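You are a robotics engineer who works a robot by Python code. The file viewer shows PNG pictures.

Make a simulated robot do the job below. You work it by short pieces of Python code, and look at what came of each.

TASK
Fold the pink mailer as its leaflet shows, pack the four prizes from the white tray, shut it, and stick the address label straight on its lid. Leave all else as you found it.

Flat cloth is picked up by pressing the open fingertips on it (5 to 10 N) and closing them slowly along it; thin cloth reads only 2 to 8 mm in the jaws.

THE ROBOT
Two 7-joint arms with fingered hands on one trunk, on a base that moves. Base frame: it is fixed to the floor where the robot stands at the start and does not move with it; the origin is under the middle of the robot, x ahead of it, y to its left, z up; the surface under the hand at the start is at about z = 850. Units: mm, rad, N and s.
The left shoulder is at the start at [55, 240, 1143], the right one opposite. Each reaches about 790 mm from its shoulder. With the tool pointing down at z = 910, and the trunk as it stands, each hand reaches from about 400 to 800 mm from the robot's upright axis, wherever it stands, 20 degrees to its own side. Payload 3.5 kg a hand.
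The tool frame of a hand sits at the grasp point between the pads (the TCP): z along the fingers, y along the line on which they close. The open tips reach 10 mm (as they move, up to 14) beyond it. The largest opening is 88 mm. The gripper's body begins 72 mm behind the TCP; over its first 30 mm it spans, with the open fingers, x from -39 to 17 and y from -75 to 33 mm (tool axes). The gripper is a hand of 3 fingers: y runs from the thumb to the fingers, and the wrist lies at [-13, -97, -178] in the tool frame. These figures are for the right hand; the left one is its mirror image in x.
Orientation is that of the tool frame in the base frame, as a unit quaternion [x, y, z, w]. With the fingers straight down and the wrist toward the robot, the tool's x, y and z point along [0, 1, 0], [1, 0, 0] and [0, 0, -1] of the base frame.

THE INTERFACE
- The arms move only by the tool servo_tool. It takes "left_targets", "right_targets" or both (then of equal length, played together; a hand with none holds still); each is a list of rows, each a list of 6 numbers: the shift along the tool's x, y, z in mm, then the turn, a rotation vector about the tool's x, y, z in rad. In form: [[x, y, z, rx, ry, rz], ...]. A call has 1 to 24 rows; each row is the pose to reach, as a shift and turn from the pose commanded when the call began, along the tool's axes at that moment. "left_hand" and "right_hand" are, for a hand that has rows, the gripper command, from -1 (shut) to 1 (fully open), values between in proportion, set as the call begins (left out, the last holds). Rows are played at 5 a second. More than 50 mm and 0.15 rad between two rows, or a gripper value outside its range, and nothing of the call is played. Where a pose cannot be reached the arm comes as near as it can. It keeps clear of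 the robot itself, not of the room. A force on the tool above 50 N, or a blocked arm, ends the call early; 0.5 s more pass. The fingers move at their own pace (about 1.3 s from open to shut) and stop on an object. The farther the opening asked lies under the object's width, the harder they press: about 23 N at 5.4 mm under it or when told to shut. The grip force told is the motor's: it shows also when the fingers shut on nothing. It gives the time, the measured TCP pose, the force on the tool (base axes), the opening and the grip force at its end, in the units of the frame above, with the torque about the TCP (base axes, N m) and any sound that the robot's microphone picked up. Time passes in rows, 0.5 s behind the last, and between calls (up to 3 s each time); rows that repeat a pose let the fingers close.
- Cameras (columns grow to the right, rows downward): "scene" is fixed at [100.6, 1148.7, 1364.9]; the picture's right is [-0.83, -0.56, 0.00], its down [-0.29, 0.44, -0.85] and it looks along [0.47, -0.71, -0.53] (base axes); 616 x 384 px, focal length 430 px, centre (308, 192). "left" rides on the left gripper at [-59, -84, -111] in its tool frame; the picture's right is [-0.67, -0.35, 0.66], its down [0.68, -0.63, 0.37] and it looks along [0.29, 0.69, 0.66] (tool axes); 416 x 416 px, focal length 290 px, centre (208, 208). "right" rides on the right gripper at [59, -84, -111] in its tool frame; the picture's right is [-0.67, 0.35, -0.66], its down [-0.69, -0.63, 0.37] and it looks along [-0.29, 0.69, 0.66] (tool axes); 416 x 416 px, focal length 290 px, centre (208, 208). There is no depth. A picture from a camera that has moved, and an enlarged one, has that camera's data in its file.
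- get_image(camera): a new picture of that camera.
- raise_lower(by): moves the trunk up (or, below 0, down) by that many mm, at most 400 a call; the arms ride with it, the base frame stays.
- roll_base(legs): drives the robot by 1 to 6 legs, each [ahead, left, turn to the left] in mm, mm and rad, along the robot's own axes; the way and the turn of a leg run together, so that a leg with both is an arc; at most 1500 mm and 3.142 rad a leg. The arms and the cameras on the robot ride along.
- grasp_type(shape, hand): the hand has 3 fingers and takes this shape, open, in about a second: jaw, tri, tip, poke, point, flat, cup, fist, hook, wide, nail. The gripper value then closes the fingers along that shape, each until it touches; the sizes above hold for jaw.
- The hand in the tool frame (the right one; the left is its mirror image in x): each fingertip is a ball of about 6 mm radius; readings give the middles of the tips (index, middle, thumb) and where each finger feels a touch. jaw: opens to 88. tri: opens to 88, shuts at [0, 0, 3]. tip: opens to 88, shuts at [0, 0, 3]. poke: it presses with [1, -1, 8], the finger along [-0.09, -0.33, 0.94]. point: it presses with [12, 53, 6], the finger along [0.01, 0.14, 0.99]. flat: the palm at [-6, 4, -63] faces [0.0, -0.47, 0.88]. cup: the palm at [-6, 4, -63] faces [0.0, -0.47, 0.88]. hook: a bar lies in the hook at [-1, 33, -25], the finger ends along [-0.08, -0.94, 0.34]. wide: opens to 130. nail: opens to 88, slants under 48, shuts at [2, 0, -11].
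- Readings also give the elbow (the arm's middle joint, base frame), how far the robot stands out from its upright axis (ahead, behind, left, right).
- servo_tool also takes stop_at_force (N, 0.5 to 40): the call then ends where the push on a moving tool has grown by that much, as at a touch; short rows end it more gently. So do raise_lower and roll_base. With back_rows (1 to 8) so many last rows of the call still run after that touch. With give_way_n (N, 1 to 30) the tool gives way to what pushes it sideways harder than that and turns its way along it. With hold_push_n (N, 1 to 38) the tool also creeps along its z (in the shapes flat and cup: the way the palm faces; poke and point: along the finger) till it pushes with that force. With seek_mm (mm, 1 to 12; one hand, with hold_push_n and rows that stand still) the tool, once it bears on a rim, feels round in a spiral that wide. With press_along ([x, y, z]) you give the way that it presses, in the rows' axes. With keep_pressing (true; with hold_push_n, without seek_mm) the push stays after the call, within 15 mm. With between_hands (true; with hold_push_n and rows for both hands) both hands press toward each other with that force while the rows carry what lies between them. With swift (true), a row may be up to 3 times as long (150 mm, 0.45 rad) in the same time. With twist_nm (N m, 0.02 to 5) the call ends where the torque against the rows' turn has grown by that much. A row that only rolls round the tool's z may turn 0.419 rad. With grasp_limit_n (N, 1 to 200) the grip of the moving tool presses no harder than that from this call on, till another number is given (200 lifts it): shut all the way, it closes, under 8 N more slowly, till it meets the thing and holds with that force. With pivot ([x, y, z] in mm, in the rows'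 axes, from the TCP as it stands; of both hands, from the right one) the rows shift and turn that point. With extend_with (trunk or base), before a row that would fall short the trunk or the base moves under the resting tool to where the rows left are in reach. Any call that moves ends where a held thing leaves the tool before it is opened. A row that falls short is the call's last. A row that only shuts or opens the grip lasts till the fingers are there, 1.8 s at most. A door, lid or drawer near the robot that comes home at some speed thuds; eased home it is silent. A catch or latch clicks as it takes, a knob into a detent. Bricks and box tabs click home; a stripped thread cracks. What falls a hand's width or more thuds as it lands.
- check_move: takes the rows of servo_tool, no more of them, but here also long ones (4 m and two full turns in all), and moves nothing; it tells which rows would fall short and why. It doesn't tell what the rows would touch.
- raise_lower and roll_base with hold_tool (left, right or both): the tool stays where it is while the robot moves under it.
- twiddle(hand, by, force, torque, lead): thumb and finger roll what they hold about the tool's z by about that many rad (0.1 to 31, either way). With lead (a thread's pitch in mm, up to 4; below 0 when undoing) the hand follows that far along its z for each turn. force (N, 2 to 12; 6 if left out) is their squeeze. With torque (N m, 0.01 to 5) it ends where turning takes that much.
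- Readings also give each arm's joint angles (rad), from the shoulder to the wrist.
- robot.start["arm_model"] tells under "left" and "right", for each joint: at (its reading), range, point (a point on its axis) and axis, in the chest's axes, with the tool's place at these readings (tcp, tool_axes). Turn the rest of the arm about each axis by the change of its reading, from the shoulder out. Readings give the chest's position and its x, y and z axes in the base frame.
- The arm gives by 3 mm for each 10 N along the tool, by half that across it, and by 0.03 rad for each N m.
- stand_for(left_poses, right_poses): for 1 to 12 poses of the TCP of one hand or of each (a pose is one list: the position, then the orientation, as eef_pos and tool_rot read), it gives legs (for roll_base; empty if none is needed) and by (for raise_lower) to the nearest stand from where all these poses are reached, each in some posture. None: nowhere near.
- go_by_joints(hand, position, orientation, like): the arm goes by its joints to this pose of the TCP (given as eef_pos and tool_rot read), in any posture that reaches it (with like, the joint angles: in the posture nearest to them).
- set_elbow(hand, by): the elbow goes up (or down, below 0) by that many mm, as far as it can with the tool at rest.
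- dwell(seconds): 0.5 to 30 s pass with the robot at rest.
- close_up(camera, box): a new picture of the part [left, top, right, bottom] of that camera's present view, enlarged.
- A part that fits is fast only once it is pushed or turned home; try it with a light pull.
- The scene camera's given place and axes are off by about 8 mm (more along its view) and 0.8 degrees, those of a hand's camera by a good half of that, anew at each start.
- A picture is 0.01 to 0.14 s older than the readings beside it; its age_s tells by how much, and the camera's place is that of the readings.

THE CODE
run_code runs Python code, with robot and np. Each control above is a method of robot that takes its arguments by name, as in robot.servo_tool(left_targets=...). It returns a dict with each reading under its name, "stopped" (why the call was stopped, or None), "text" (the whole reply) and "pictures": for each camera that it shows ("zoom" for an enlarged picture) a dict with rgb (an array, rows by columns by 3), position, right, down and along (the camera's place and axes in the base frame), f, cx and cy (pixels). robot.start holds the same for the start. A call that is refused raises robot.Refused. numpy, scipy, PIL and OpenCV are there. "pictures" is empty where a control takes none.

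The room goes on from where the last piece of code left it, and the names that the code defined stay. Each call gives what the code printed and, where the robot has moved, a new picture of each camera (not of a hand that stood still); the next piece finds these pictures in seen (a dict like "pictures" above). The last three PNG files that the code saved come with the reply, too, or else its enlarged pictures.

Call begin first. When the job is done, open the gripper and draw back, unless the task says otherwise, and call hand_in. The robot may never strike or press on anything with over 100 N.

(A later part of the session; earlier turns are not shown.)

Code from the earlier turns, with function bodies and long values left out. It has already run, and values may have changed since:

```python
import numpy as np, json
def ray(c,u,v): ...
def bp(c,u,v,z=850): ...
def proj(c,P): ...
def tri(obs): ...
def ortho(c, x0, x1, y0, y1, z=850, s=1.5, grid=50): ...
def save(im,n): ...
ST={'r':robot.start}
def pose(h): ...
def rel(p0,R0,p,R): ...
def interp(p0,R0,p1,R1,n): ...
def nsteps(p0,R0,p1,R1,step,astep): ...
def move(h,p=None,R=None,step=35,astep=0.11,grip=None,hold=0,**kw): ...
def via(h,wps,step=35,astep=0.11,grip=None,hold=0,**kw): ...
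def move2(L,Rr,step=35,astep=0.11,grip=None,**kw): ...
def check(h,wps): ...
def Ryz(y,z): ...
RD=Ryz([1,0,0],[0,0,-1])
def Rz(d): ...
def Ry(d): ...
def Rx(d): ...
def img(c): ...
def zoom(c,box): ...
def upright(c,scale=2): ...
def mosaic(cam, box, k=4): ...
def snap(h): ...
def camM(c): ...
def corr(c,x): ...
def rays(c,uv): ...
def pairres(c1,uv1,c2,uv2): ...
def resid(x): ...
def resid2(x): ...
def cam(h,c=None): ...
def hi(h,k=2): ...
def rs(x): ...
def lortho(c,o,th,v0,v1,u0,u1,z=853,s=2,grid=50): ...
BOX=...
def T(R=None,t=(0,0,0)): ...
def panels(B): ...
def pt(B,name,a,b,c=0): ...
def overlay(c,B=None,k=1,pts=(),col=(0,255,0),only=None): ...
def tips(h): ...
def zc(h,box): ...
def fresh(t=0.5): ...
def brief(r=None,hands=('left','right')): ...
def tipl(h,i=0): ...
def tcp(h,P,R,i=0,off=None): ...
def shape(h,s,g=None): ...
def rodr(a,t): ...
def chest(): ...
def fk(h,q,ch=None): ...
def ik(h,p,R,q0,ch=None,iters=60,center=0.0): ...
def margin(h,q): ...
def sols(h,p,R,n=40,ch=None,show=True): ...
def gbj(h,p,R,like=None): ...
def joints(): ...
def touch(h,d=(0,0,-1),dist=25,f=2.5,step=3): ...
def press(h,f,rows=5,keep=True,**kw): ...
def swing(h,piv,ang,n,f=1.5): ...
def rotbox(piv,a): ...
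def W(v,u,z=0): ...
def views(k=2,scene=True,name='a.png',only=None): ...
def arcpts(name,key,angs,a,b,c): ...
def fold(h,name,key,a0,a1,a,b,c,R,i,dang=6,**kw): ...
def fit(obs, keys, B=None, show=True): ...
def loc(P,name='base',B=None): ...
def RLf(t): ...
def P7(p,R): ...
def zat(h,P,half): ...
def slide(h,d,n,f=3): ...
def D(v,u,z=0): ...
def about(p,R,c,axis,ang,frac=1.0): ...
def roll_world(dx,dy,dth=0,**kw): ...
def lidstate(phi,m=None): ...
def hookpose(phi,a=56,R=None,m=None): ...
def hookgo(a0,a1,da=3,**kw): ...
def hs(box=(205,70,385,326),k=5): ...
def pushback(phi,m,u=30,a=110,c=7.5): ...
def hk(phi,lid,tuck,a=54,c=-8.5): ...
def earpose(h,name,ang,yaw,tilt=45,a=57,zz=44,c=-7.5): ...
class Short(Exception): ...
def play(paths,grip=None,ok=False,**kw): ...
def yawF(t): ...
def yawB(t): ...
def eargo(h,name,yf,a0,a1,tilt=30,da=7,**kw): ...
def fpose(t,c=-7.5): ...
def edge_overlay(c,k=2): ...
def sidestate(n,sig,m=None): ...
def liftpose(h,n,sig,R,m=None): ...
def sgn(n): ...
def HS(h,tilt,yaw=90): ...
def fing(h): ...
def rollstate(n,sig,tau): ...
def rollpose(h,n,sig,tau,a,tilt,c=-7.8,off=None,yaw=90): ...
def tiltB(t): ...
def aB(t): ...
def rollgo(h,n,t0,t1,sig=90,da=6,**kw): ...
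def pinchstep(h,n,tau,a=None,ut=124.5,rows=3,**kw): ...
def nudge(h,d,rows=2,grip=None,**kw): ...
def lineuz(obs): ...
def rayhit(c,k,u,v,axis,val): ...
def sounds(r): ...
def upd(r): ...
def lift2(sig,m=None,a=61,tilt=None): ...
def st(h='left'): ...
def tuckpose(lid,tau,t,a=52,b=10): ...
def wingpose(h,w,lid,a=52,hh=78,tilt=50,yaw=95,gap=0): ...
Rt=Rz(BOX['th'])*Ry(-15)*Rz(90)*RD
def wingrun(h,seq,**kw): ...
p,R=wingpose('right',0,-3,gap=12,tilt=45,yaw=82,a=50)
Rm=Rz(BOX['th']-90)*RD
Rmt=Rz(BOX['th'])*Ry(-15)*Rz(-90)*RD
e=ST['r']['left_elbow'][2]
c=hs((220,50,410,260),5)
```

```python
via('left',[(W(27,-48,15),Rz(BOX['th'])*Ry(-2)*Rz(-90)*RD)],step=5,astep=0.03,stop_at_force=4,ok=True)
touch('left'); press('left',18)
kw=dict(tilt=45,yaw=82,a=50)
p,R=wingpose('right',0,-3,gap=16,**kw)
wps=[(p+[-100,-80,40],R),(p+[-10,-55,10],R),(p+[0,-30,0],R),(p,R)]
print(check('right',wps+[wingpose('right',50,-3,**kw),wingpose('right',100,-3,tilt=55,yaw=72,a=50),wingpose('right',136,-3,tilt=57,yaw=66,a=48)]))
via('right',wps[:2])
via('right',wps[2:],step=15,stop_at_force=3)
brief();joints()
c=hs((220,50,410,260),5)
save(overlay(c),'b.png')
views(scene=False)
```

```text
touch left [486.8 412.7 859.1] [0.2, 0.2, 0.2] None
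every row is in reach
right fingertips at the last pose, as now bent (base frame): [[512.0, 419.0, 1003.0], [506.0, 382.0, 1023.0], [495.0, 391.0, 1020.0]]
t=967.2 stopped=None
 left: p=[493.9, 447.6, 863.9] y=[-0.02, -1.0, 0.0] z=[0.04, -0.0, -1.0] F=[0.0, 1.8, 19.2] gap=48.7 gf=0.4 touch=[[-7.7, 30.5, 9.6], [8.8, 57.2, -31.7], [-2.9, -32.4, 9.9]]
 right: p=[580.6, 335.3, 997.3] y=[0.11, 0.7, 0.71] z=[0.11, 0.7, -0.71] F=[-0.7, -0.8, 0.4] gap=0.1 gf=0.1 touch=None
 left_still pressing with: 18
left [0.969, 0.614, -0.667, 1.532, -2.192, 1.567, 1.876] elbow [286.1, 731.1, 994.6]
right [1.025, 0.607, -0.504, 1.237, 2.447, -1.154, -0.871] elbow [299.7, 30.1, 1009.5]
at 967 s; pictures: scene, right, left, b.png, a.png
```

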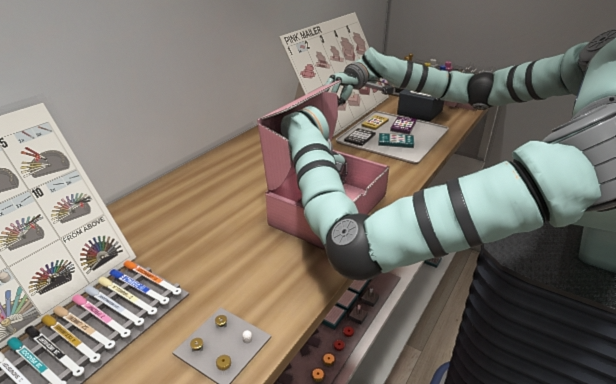

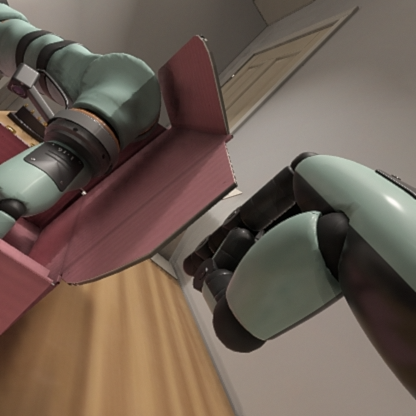

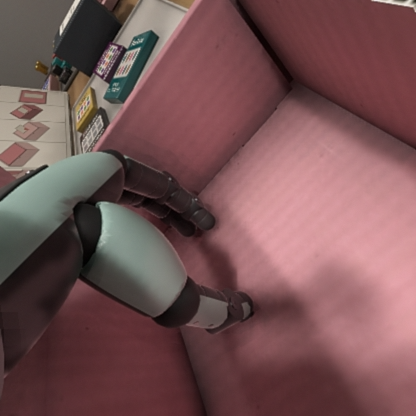

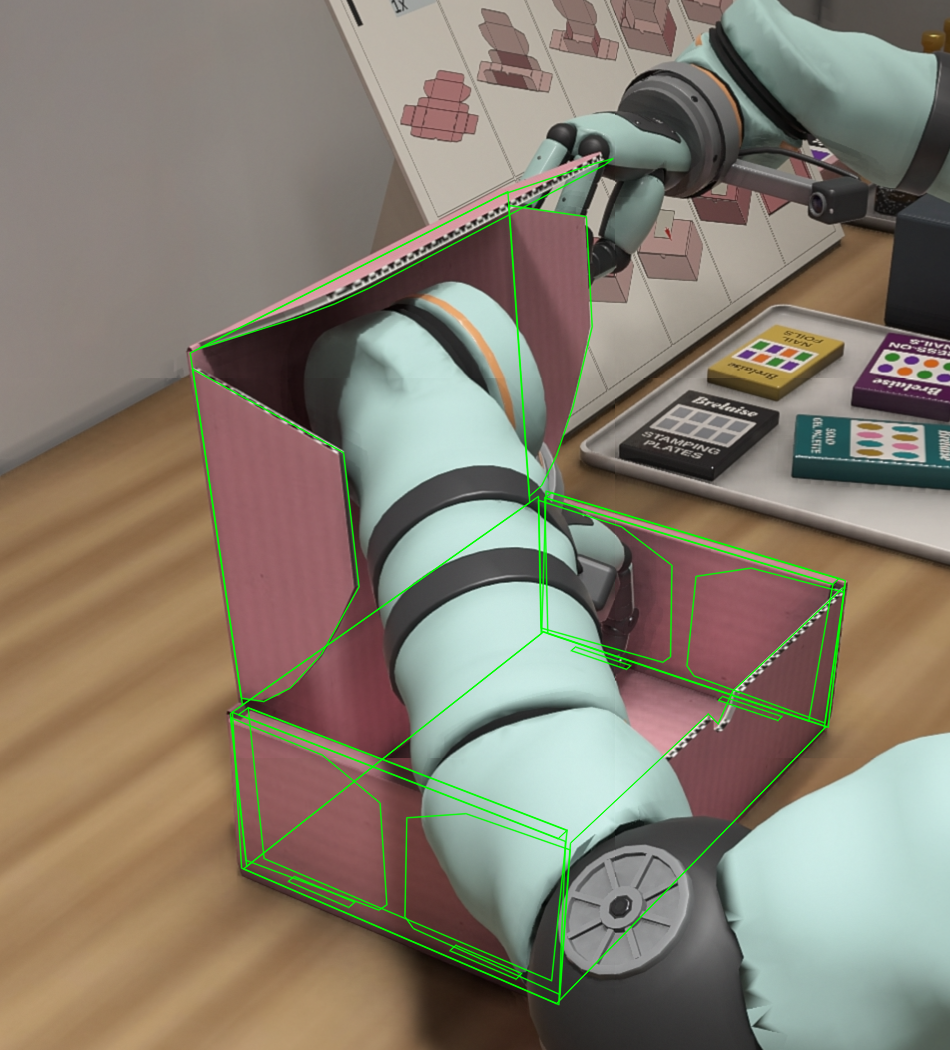

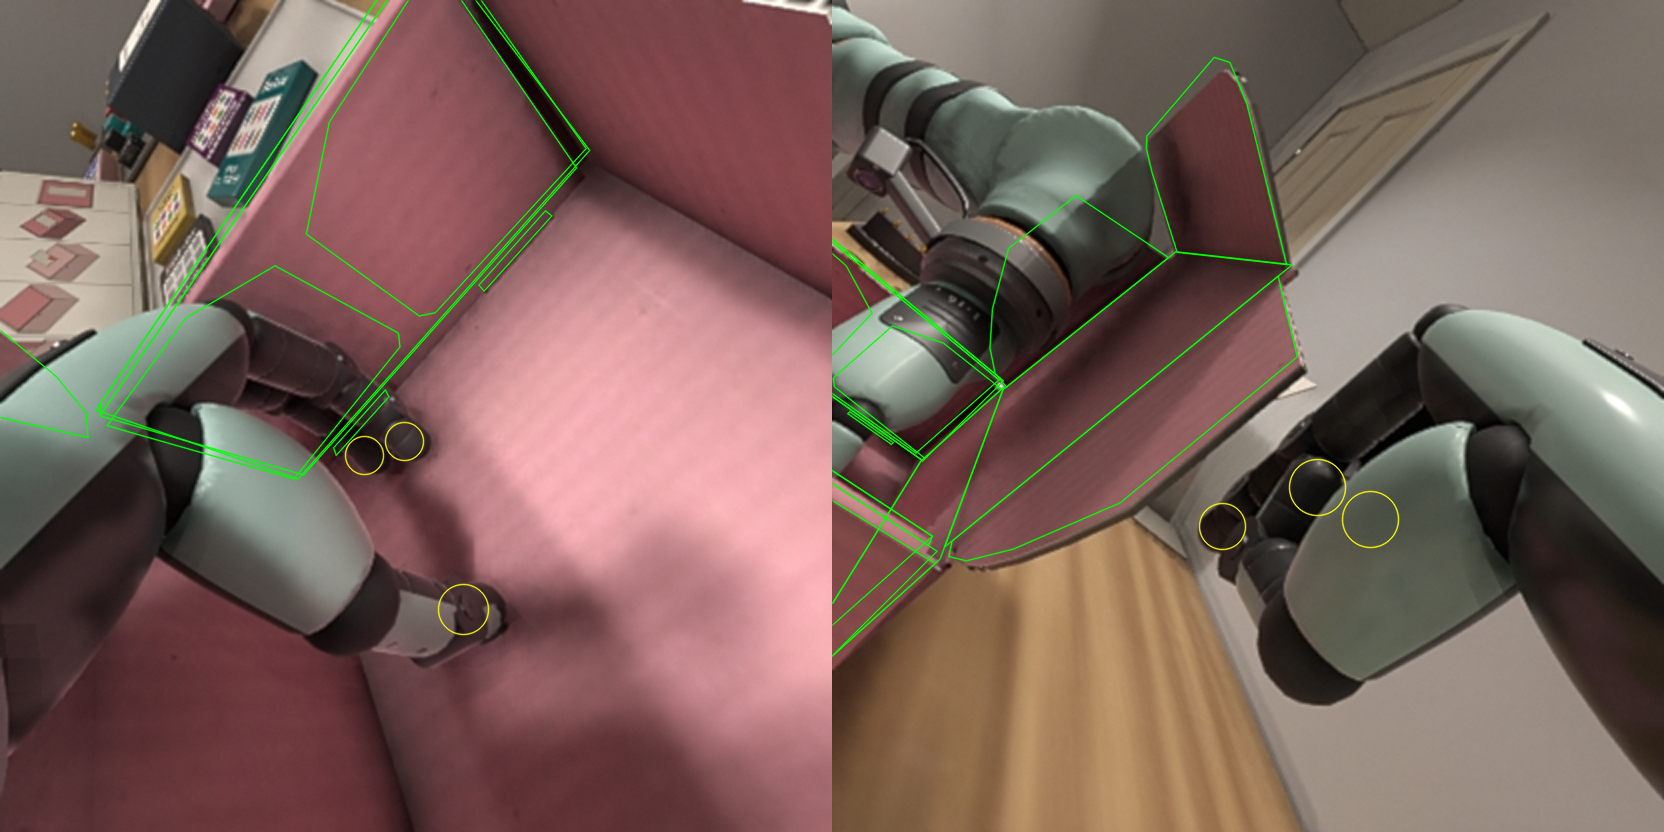

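```python
wingrun('right',[(-8,-3),(10,-2),(25,-1),(40,-1),(55,-1)],**kw)
wingrun('right',[(70,-1)],tilt=50,yaw=80,a=50,hh=77)
wingrun('right',[(85,-2),(97,-2)],tilt=55,yaw=76,a=50,hh=76)
brief();joints()
views(scene=True)
```

```text
-8 -3 [ 0.2 -1.9 -0.1] [[9.0, 11.3, -30.8], None, None] [-0.5 -1.9  3.3]
10 -2 [ 0.3 -1.5 -0.2] [[8.2, 12.9, -28.8], None, None] [-1.5  2.  -0.1]
25 -1 [ 1.2 -0.4  0.6] [[7.5, 8.0, -12.4], None, None] [ 2.7  1.  -1.2]
40 -1 [ 2.8 -0.1 -0.4] [[4.9, 2.3, 6.5], None, None] [ 0.3 -0.6 -1.5]
55 -1 [ 1.8 -1.9 -1.5] [[4.1, 0.9, 7.9], None, None] [-1.3  0.   0.4]
70 -1 [ 0.6 -3.1  0.7] [[4.0, 5.8, 8.5], None, None] [ 0.6 -0.9  1.5]
85 -2 [-0.5 -1.2  1.8] [[2.9, 7.0, 10.6], None, None] [-2.5 -0.9 -0.6]
97 -2 [-0.5 -1.8  0.1] [[4.5, 5.9, 8.8], None, None] [1.5 0.6 0.5]
t=976.1 stopped=None
 left: p=[493.9, 447.6, 863.8] y=[-0.02, -1.0, 0.01] z=[0.04, -0.01, -1.0] F=[-1.0, 2.2, 18.6] gap=52.3 gf=0.3 touch=[[-7.8, 30.1, 9.8], None, [-3.5, -35.7, 9.7]]
 right: p=[501.6, 385.8, 1003.7] y=[0.15, 0.56, 0.82] z=[0.21, 0.79, -0.58] F=[-0.5, -1.8, 0.1] gap=0.1 gf=0.0 touch=[[4.5, 5.9, 8.8], None, None]
 left_still pressing with: 18
left [0.967, 0.614, -0.663, 1.531, -2.189, 1.566, 1.873] elbow [288.2, 731.8, 992.1]
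right [0.764, 0.586, -0.496, 1.719, 2.131, -0.719, -0.81] elbow [248.1, 11.4, 947.5]
at 976 s; pictures: scene, right, left, a.png, b.png
```

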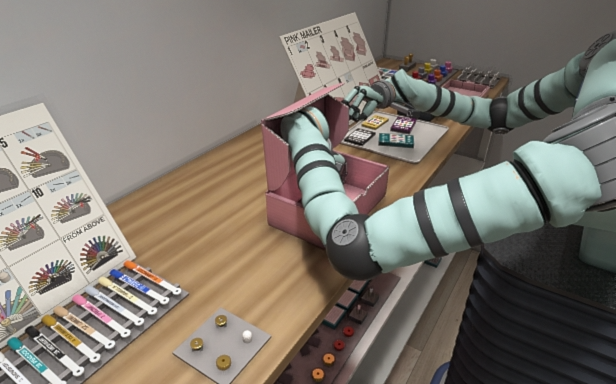

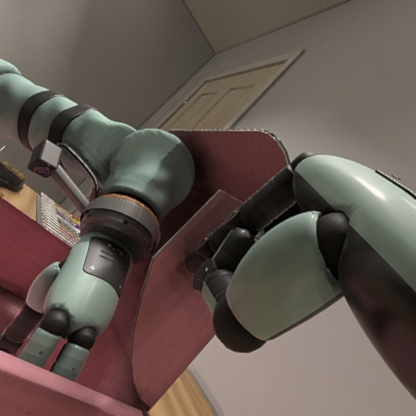

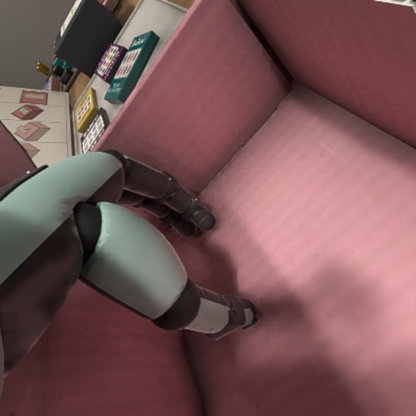

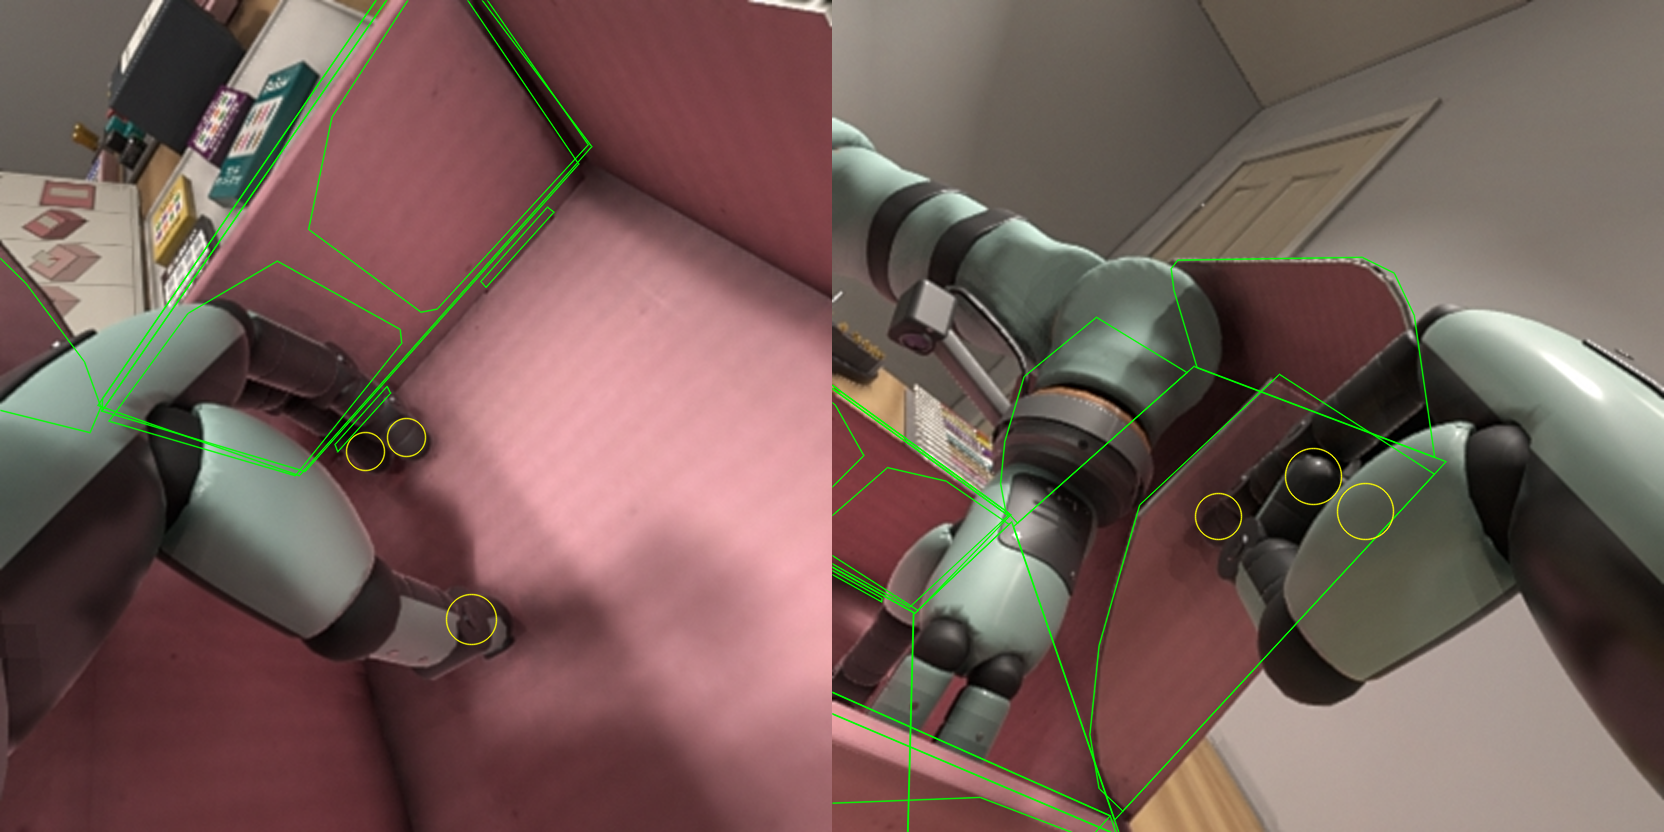

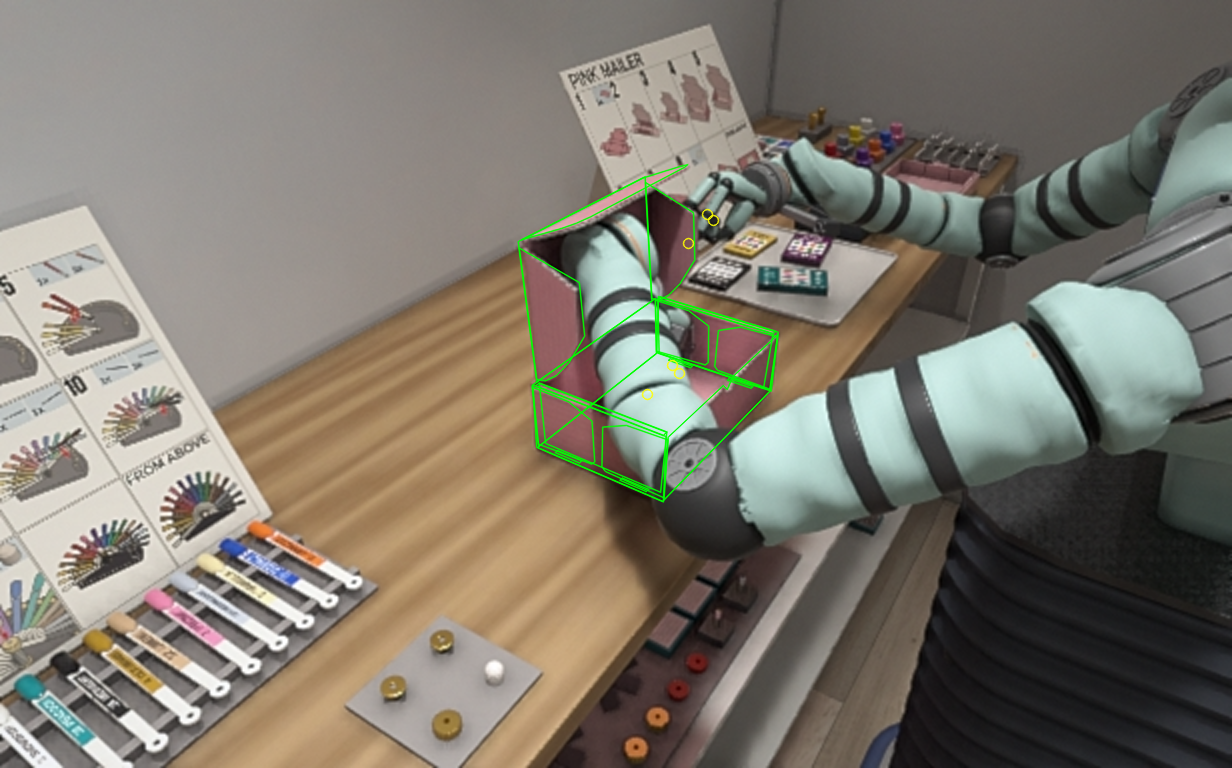

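```python
upd(robot.set_elbow(hand='right',by=80))
wingrun('right',[(110,-2),(120,-2.5)],tilt=57,yaw=70,a=49,hh=75)
wingrun('right',[(128,-3),(136,-3)],tilt=57,yaw=66,a=48,hh=75)
v1=overlay(cam('right'),k=2)
via('right',[wingpose('right',w,-3,tilt=52,yaw=72,a=50,hh=75) for w in (115,95,70)],step=12)
BOX['wingR']=92
c=hs((220,50,410,260),5)
save(overlay(c),'b.png')
save(np.hstack([v1,overlay(cam('right'),k=2)]),'a.png')
brief();joints()
```

```text
110 -2 [ 0.1 -2.2  0.3] [[3.8, 6.7, 8.9], None, None] [-1.9  0.   0.6]
120 -2.5 [-1.1 -1.3 -0.2] [[4.2, 5.4, 9.1], None, None] [0.5 0.2 0.5]
128 -3 [-1.2 -2.2  0.1] [[4.3, 5.9, 8.7], None, None] [ 0.6 -0.3 -0.7]
136 -3 [-0.4 -2.5  1.6] [[-3.5, 4.8, 8.3], None, None] [-0.8  2.3  0. ]
t=982.7 stopped=None
 left: p=[493.9, 447.7, 863.8] y=[-0.02, -1.0, 0.01] z=[0.04, -0.01, -1.0] F=[-0.4, 1.2, 18.8] gap=52.8 gf=0.2 touch=[[-8.1, 30.4, 10.5], None, [-2.5, -36.9, 10.3]]
 right: p=[507.8, 360.7, 1001.8] y=[0.2, 0.58, 0.79] z=[0.26, 0.74, -0.62] F=[0.1, 0.2, 0.2] gap=0.1 gf=0.1 touch=None
 left_still pressing with: 18
left [0.965, 0.613, -0.665, 1.527, -2.187, 1.564, 1.871] elbow [287.6, 731.0, 991.2]
right [0.915, 0.876, -0.805, 1.777, 2.485, -0.387, -1.131] elbow [260.7, -45.6, 1019.8]
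at 983 s; pictures: scene, right, b.png, a.png
```

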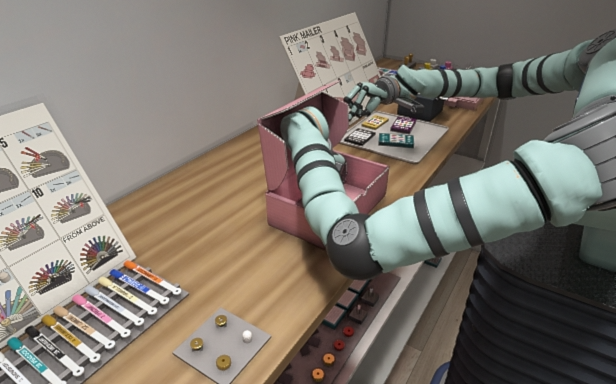

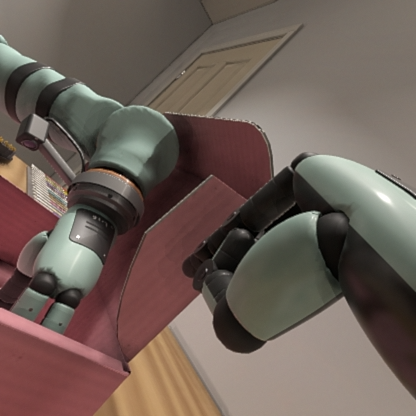

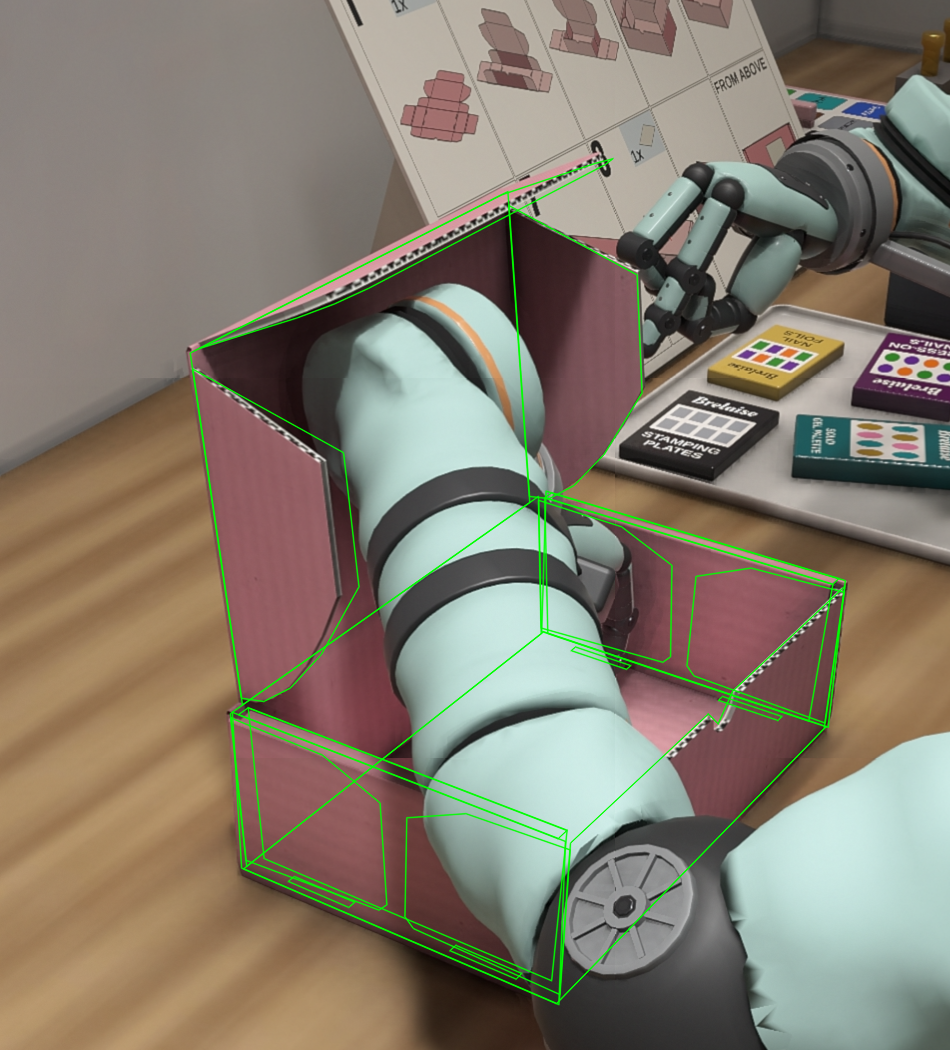

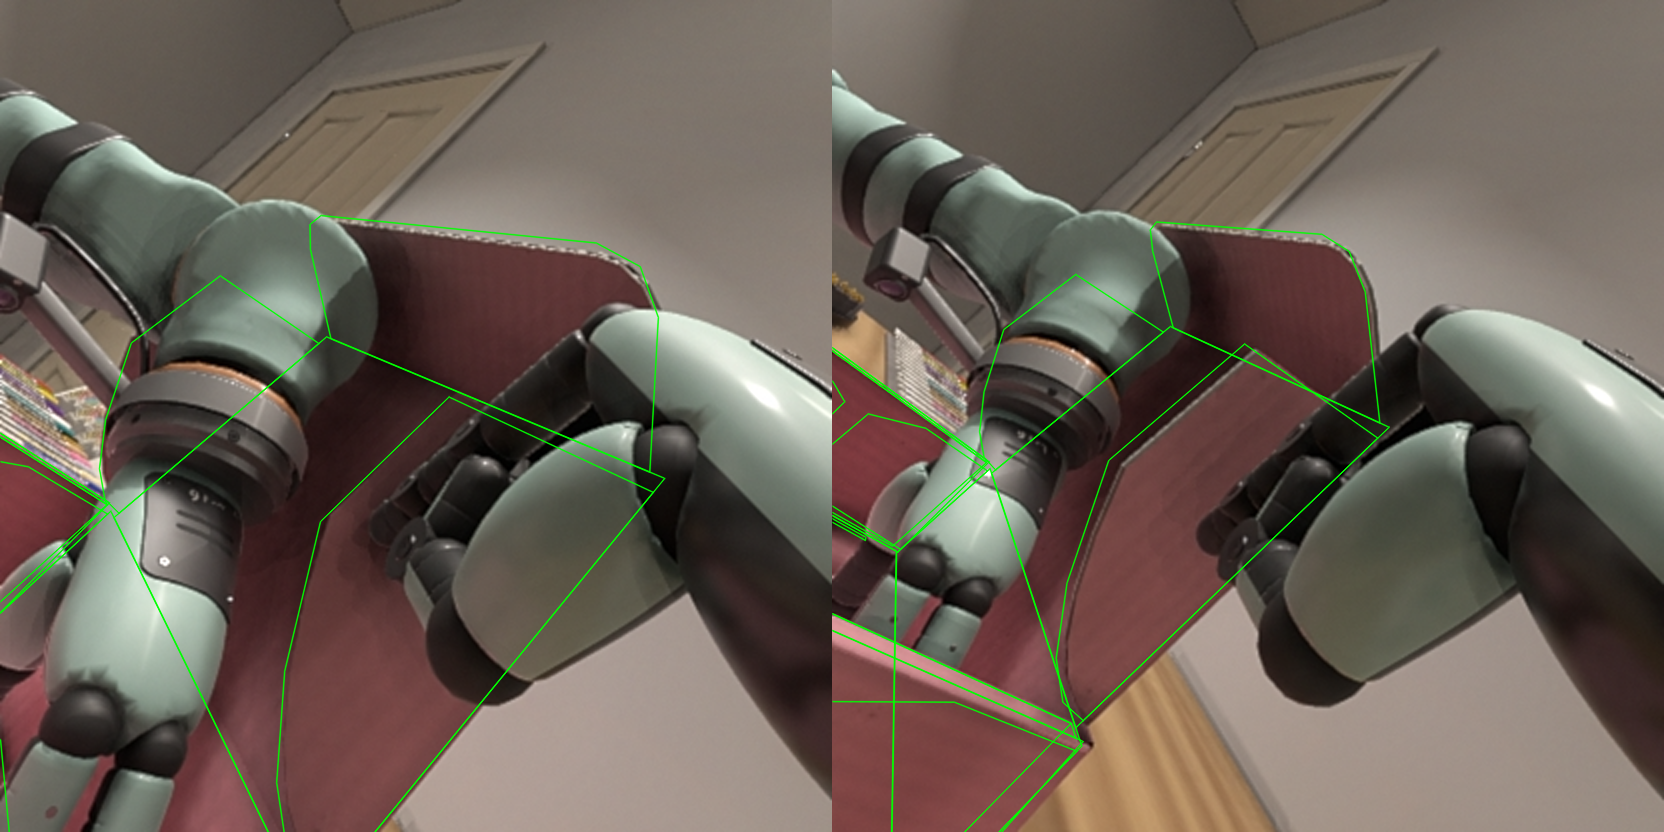

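```python
via('right',[wingpose('right',w,-3,tilt=55,yaw=70,a=48,hh=75) for w in (90,110,125)],step=10)
wingrun('right',[(134,-3),(142,-3)],tilt=57,yaw=66,a=47,hh=75)
via('right',[wingpose('right',w,-3,tilt=52,yaw=72,a=50,hh=75) for w in (120,95,65)],step=12)
BOX['wingR']=93; BOX['wingL']=83
v1=overlay(cam('right'),k=2)
p,R=pose('right')
via('right',[(p+[-20,-40,15],R),(np.array([430,260,1040.]),Rz(60)*Ry(-20)*RD)])
p,R=pose('left')
via('left',[(p+[0,3,6],R),(W(15,-43,18),Rmt),(W(-28,-40,24),Rmt),(W(-28,-35,110),Rmt)],step=15,astep=0.06)
via('left',[(W(-70,60,170),Rmt)])
c=hs((220,50,410,260),5)
save(overlay(c),'b.png')
save(np.hstack([v1,overlay(cam('right'),k=2)]),'a.png')
brief();joints()
```

```text
134 -3 [-0.9 -2.  -0.9] [[1.4, 4.4, 8.9], None, None] [ 0.8 -1.4  0.2]
142 -3 [-0.3 -2.2  0. ] [[-3.0, 3.3, 7.5], None, None] [-2.4  1.4  0.4]
t=995.1 stopped=None
 left: p=[398.1, 558.7, 1025.0] y=[-0.02, -1.0, 0.0] z=[0.27, -0.01, -0.96] F=[0.0, 0.8, -0.5] gap=61.7 gf=0.1 touch=None
 right: p=[432.6, 261.8, 1040.7] y=[0.47, 0.82, 0.34] z=[0.17, 0.3, -0.94] F=[0.4, 0.6, 0.2] gap=0.1 gf=0.0 touch=None
left [0.791, 1.091, -0.223, 2.196, -2.005, 1.712, 2.005] elbow [214.5, 851.9, 1056.6]
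right [1.784, 1.504, -1.62, 2.243, 1.815, -0.363, 0.12] elbow [206.8, -106.5, 1246.7]
at 995 s; pictures: scene, right, left, b.png, a.png
```

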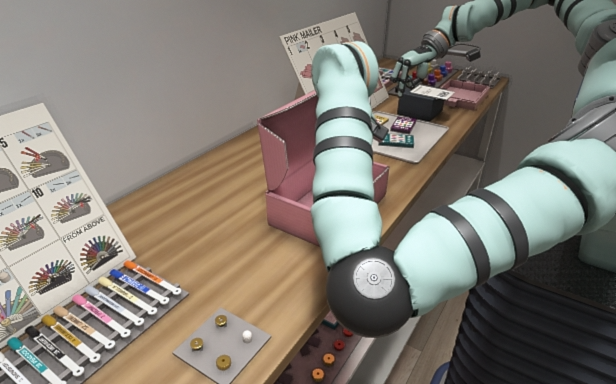

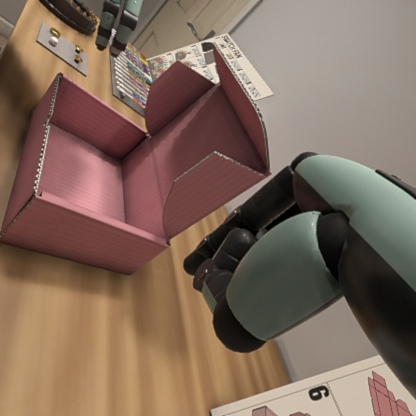

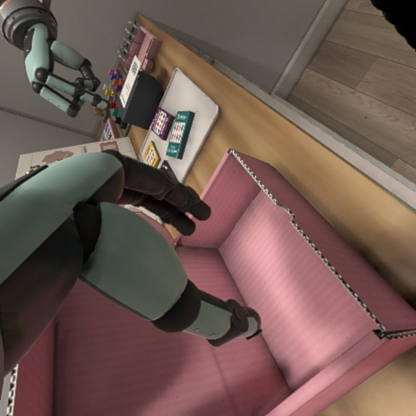

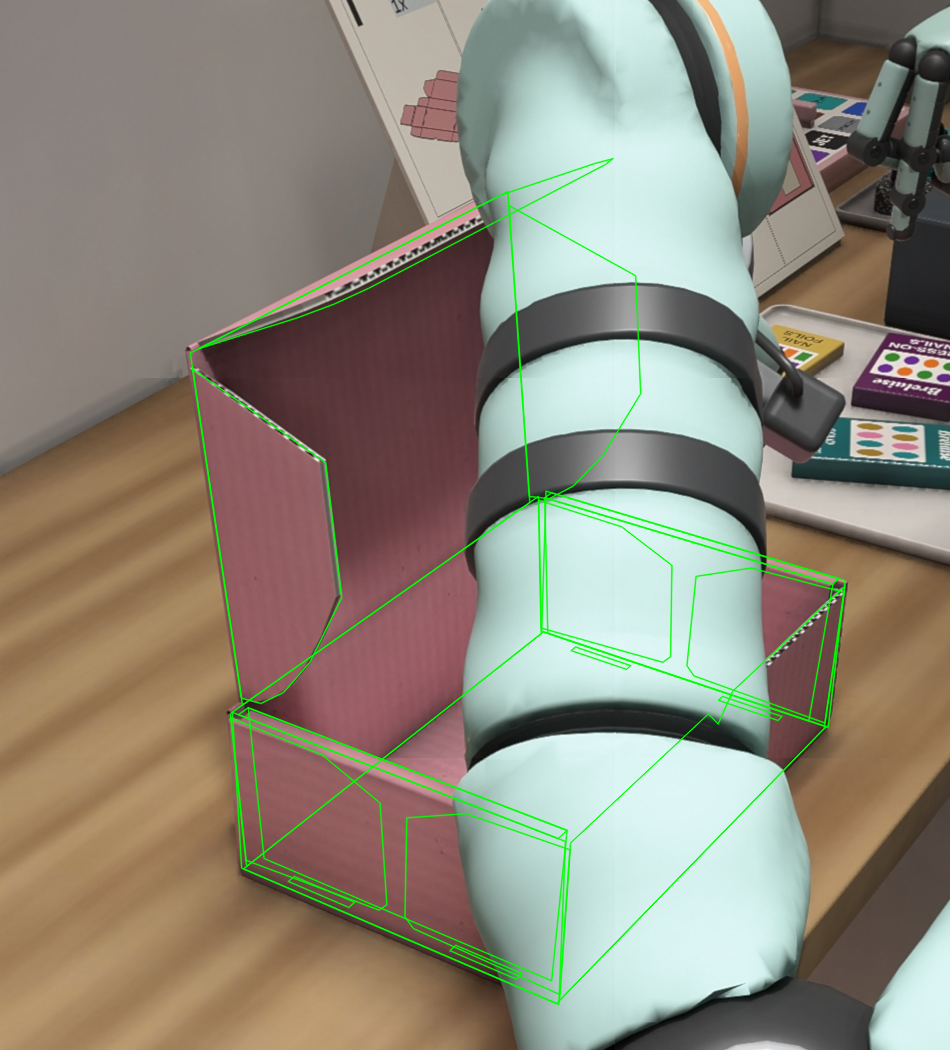

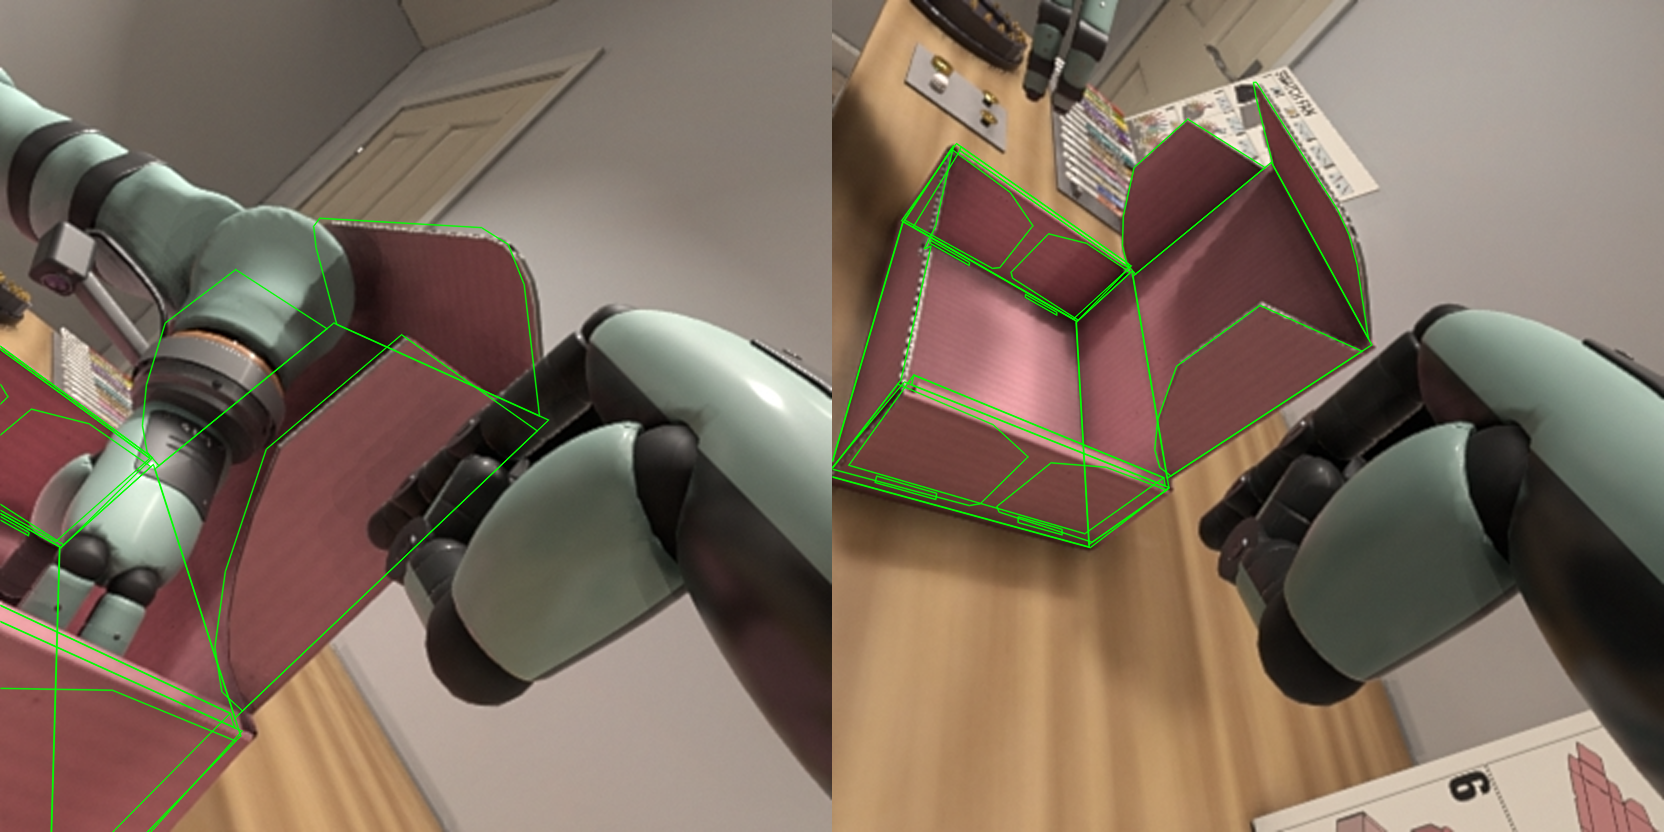

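```python
via('left',[(np.array([420,720,1050.]),Rz(-75)*Ry(-10)*RD)])
shape('right','jaw',1)
gbj('right',np.array([480,120,1040.]),RD,[1.6,0.8,-1.37,1.9,1.4,-1.75,2.1])
V1=hi('right')
move('right',np.array([500,-10,1020.]),Ry(12)*RD)
V2=hi('right')
brief();joints()
save(np.hstack([V1['rgb'],V2['rgb']]),'a.png')
S1=hs((325,85,455,175),6)
save(S1['rgb'],'b.png')
```

```text
t=1003.7 stopped=None
 left: p=[420.6, 725.0, 1047.7] y=[0.26, -0.95, 0.17] z=[0.04, -0.17, -0.98] F=[-0.3, 0.1, 0.5] gap=61.7 gf=0.2 touch=None
 right: p=[499.0, -10.9, 1020.2] y=[0.98, -0.01, -0.21] z=[-0.21, -0.0, -0.98] F=[0.1, -0.2, 0.2] gap=85.4 gf=0.1 touch=None
left [0.52, 1.286, 0.108, 1.73, -1.707, 1.883, 1.7] elbow [146.3, 897.8, 1076.9]
right [1.107, 1.539, -0.759, 1.747, 1.936, -1.564, 0.99] elbow [177.4, -134.2, 1180.3]
at 1004 s; pictures: scene, right, left, a.png, b.png
```

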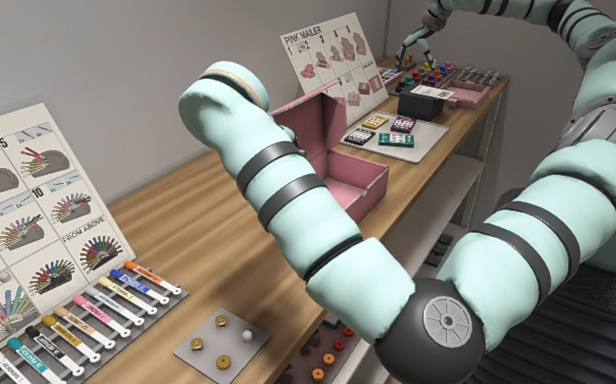

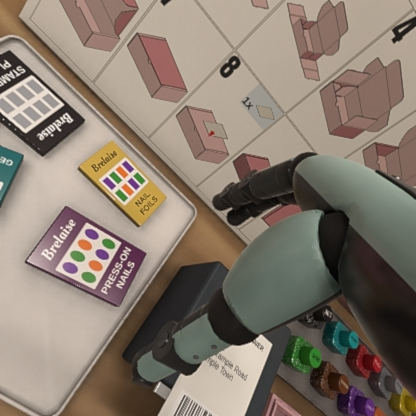

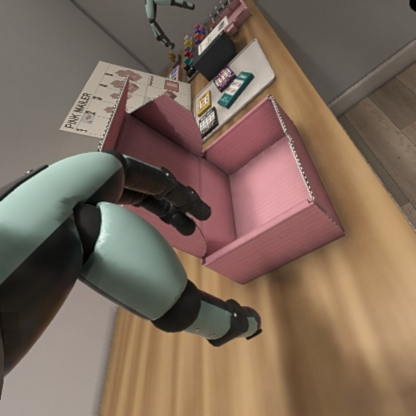

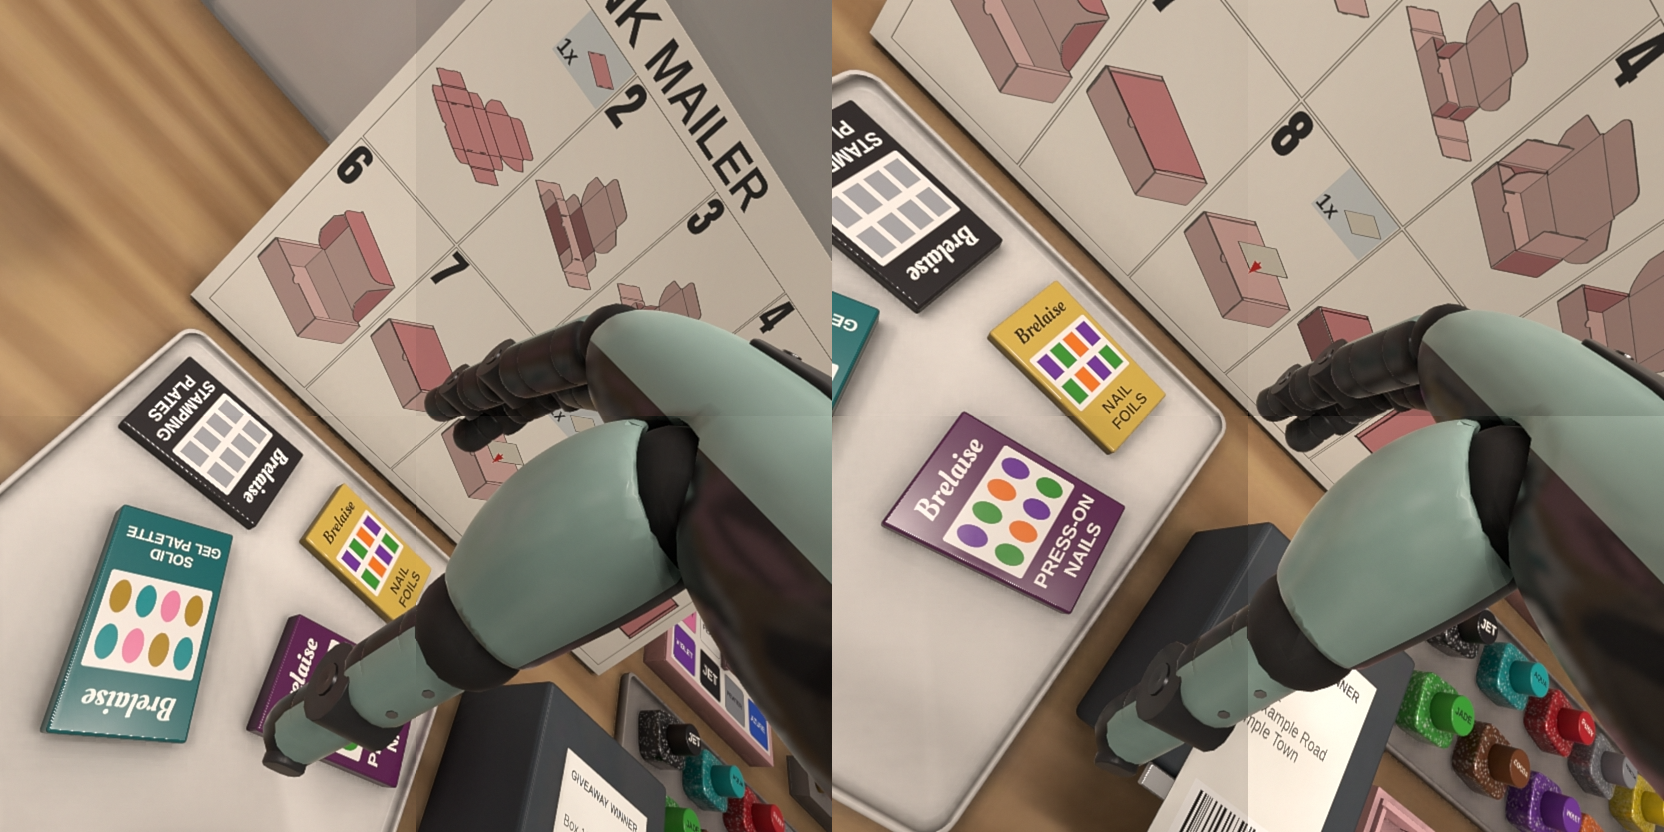

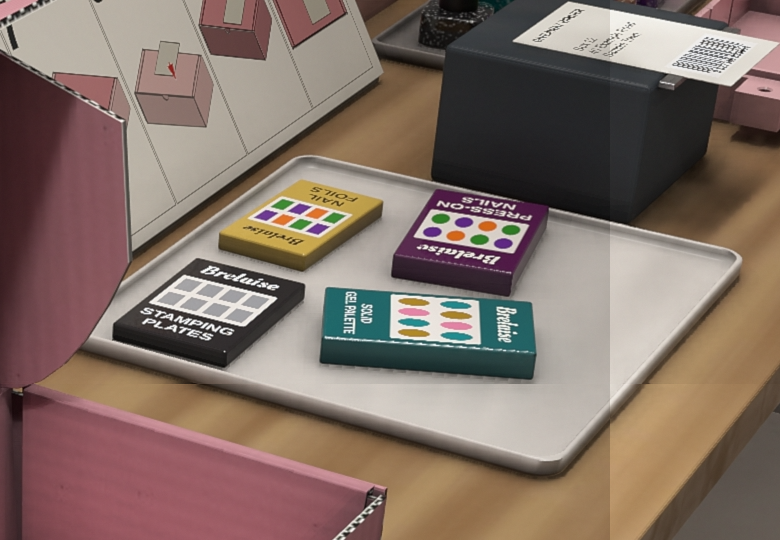

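```python
from scipy.optimize import least_squares
def fitbox(obs,x0,show=True,fix=None):
    # obs: (cam,(sl,sw),(px,py)); params x,y,th,L,W,z ; long axis dir th
    def P(q,sl,sw):
        t=np.radians(q[2]); d=np.array([np.cos(t),np.sin(t),0]); n=np.array([-np.sin(t),np.cos(t),0])
        return np.array([q[0],q[1],q[5]])+sl*q[3]/2*d+sw*q[4]/2*n
    def res(q):
        r=[]
        for c_,s,px in obs:
            X=P(q,*s); dist=np.linalg.norm(X-np.array(c_['position']))
            r+=list((np.array(proj(c_,X))-px)*dist/c_['f']*(0.6 if dist>800 else 1))
        if fix:
            for i,v in fix.items(): r.append((q[i]-v)*5)
        return np.array(r)
    s=least_squares(res,x0)
    if show: print(np.round(s.x,1),'rms',np.round(np.sqrt(np.mean(s.fun**2)),2))
    return s.x
PZ={}
# th=90: long axis +y, n=-x (near side = +1)
PZ['black']=fitbox([(V1,(1,-1),(190,357)),(V1,(-1,-1),(303,452)),(V1,(1,1),(120,423)),(V1,(-1,1),(255,523)),(V2,(1,-1),(20,101)),(V2,(-1,-1),(170,240)),(V2,(-1,1),(88,305)),
 (S1,(1,-1),(114,322)),(S1,(-1,-1),(196,258)),(S1,(1,1),(226,348)),(S1,(-1,1),(304,283))],[580,155,90,85,60,865])
PZ['yellow']=fitbox([(V1,(1,-1),(343,484)),(V1,(1,1),(305,537)),(V2,(1,-1),(226,281)),(V2,(1,1),(159,322)),(V2,(-1,-1),(334,396)),(V2,(-1,1),(283,447)),
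 (S1,(1,-1),(220,233)),(S1,(1,1),(304,253)),(S1,(-1,-1),(301,180)),(S1,(-1,1),(383,198))],[588,37,90,85,52,865])
PZ['purple']=fitbox([(V1,(1,-1),(301,615)),(V1,(1,1),(255,725)),(V1,(-1,1),(398,786)),(V2,(1,-1),(131,411)),(V2,(1,1),(51,522)),(V2,(-1,-1),(293,507)),(V2,(-1,1),(241,612)),
 (S1,(1,-1),(393,254)),(S1,(1,1),(512,270)),(S1,(-1,-1),(435,190)),(S1,(-1,1),(548,204))],[505,12,90,85,60,870])
PZ['teal']=fitbox([(V1,(1,-1),(233,533)),(V1,(1,1),(122,505)),(V1,(-1,1),(48,733)),(V1,(-1,-1),(187,742)),(V2,(1,-1),(48,308)),
 (S1,(1,-1),(325,288)),(S1,(1,1),(321,337)),(S1,(-1,1),(536,348)),(S1,(-1,-1),(531,298))],[490,125,40,95,60,870])
o1=ortho(V1,370,660,-80,240,z=865,s=2.5); o2=ortho(V2,370,660,-80,240,z=865,s=2.5)
save(np.hstack([o1,o2]),'a.png')
```

```text
[574.4 153.2  92.1  85.7  56.1 861.1] rms 0.64
[583.2  38.3  86.7  84.4  44.6 862.1] rms 0.95
[503.2  13.4 100.2  89.4  55.7 865. ] rms 0.77
[479.4 122.8  24.5  94.1  54.8 866. ] rms 0.46
at 1004 s; pictures: a.png
```

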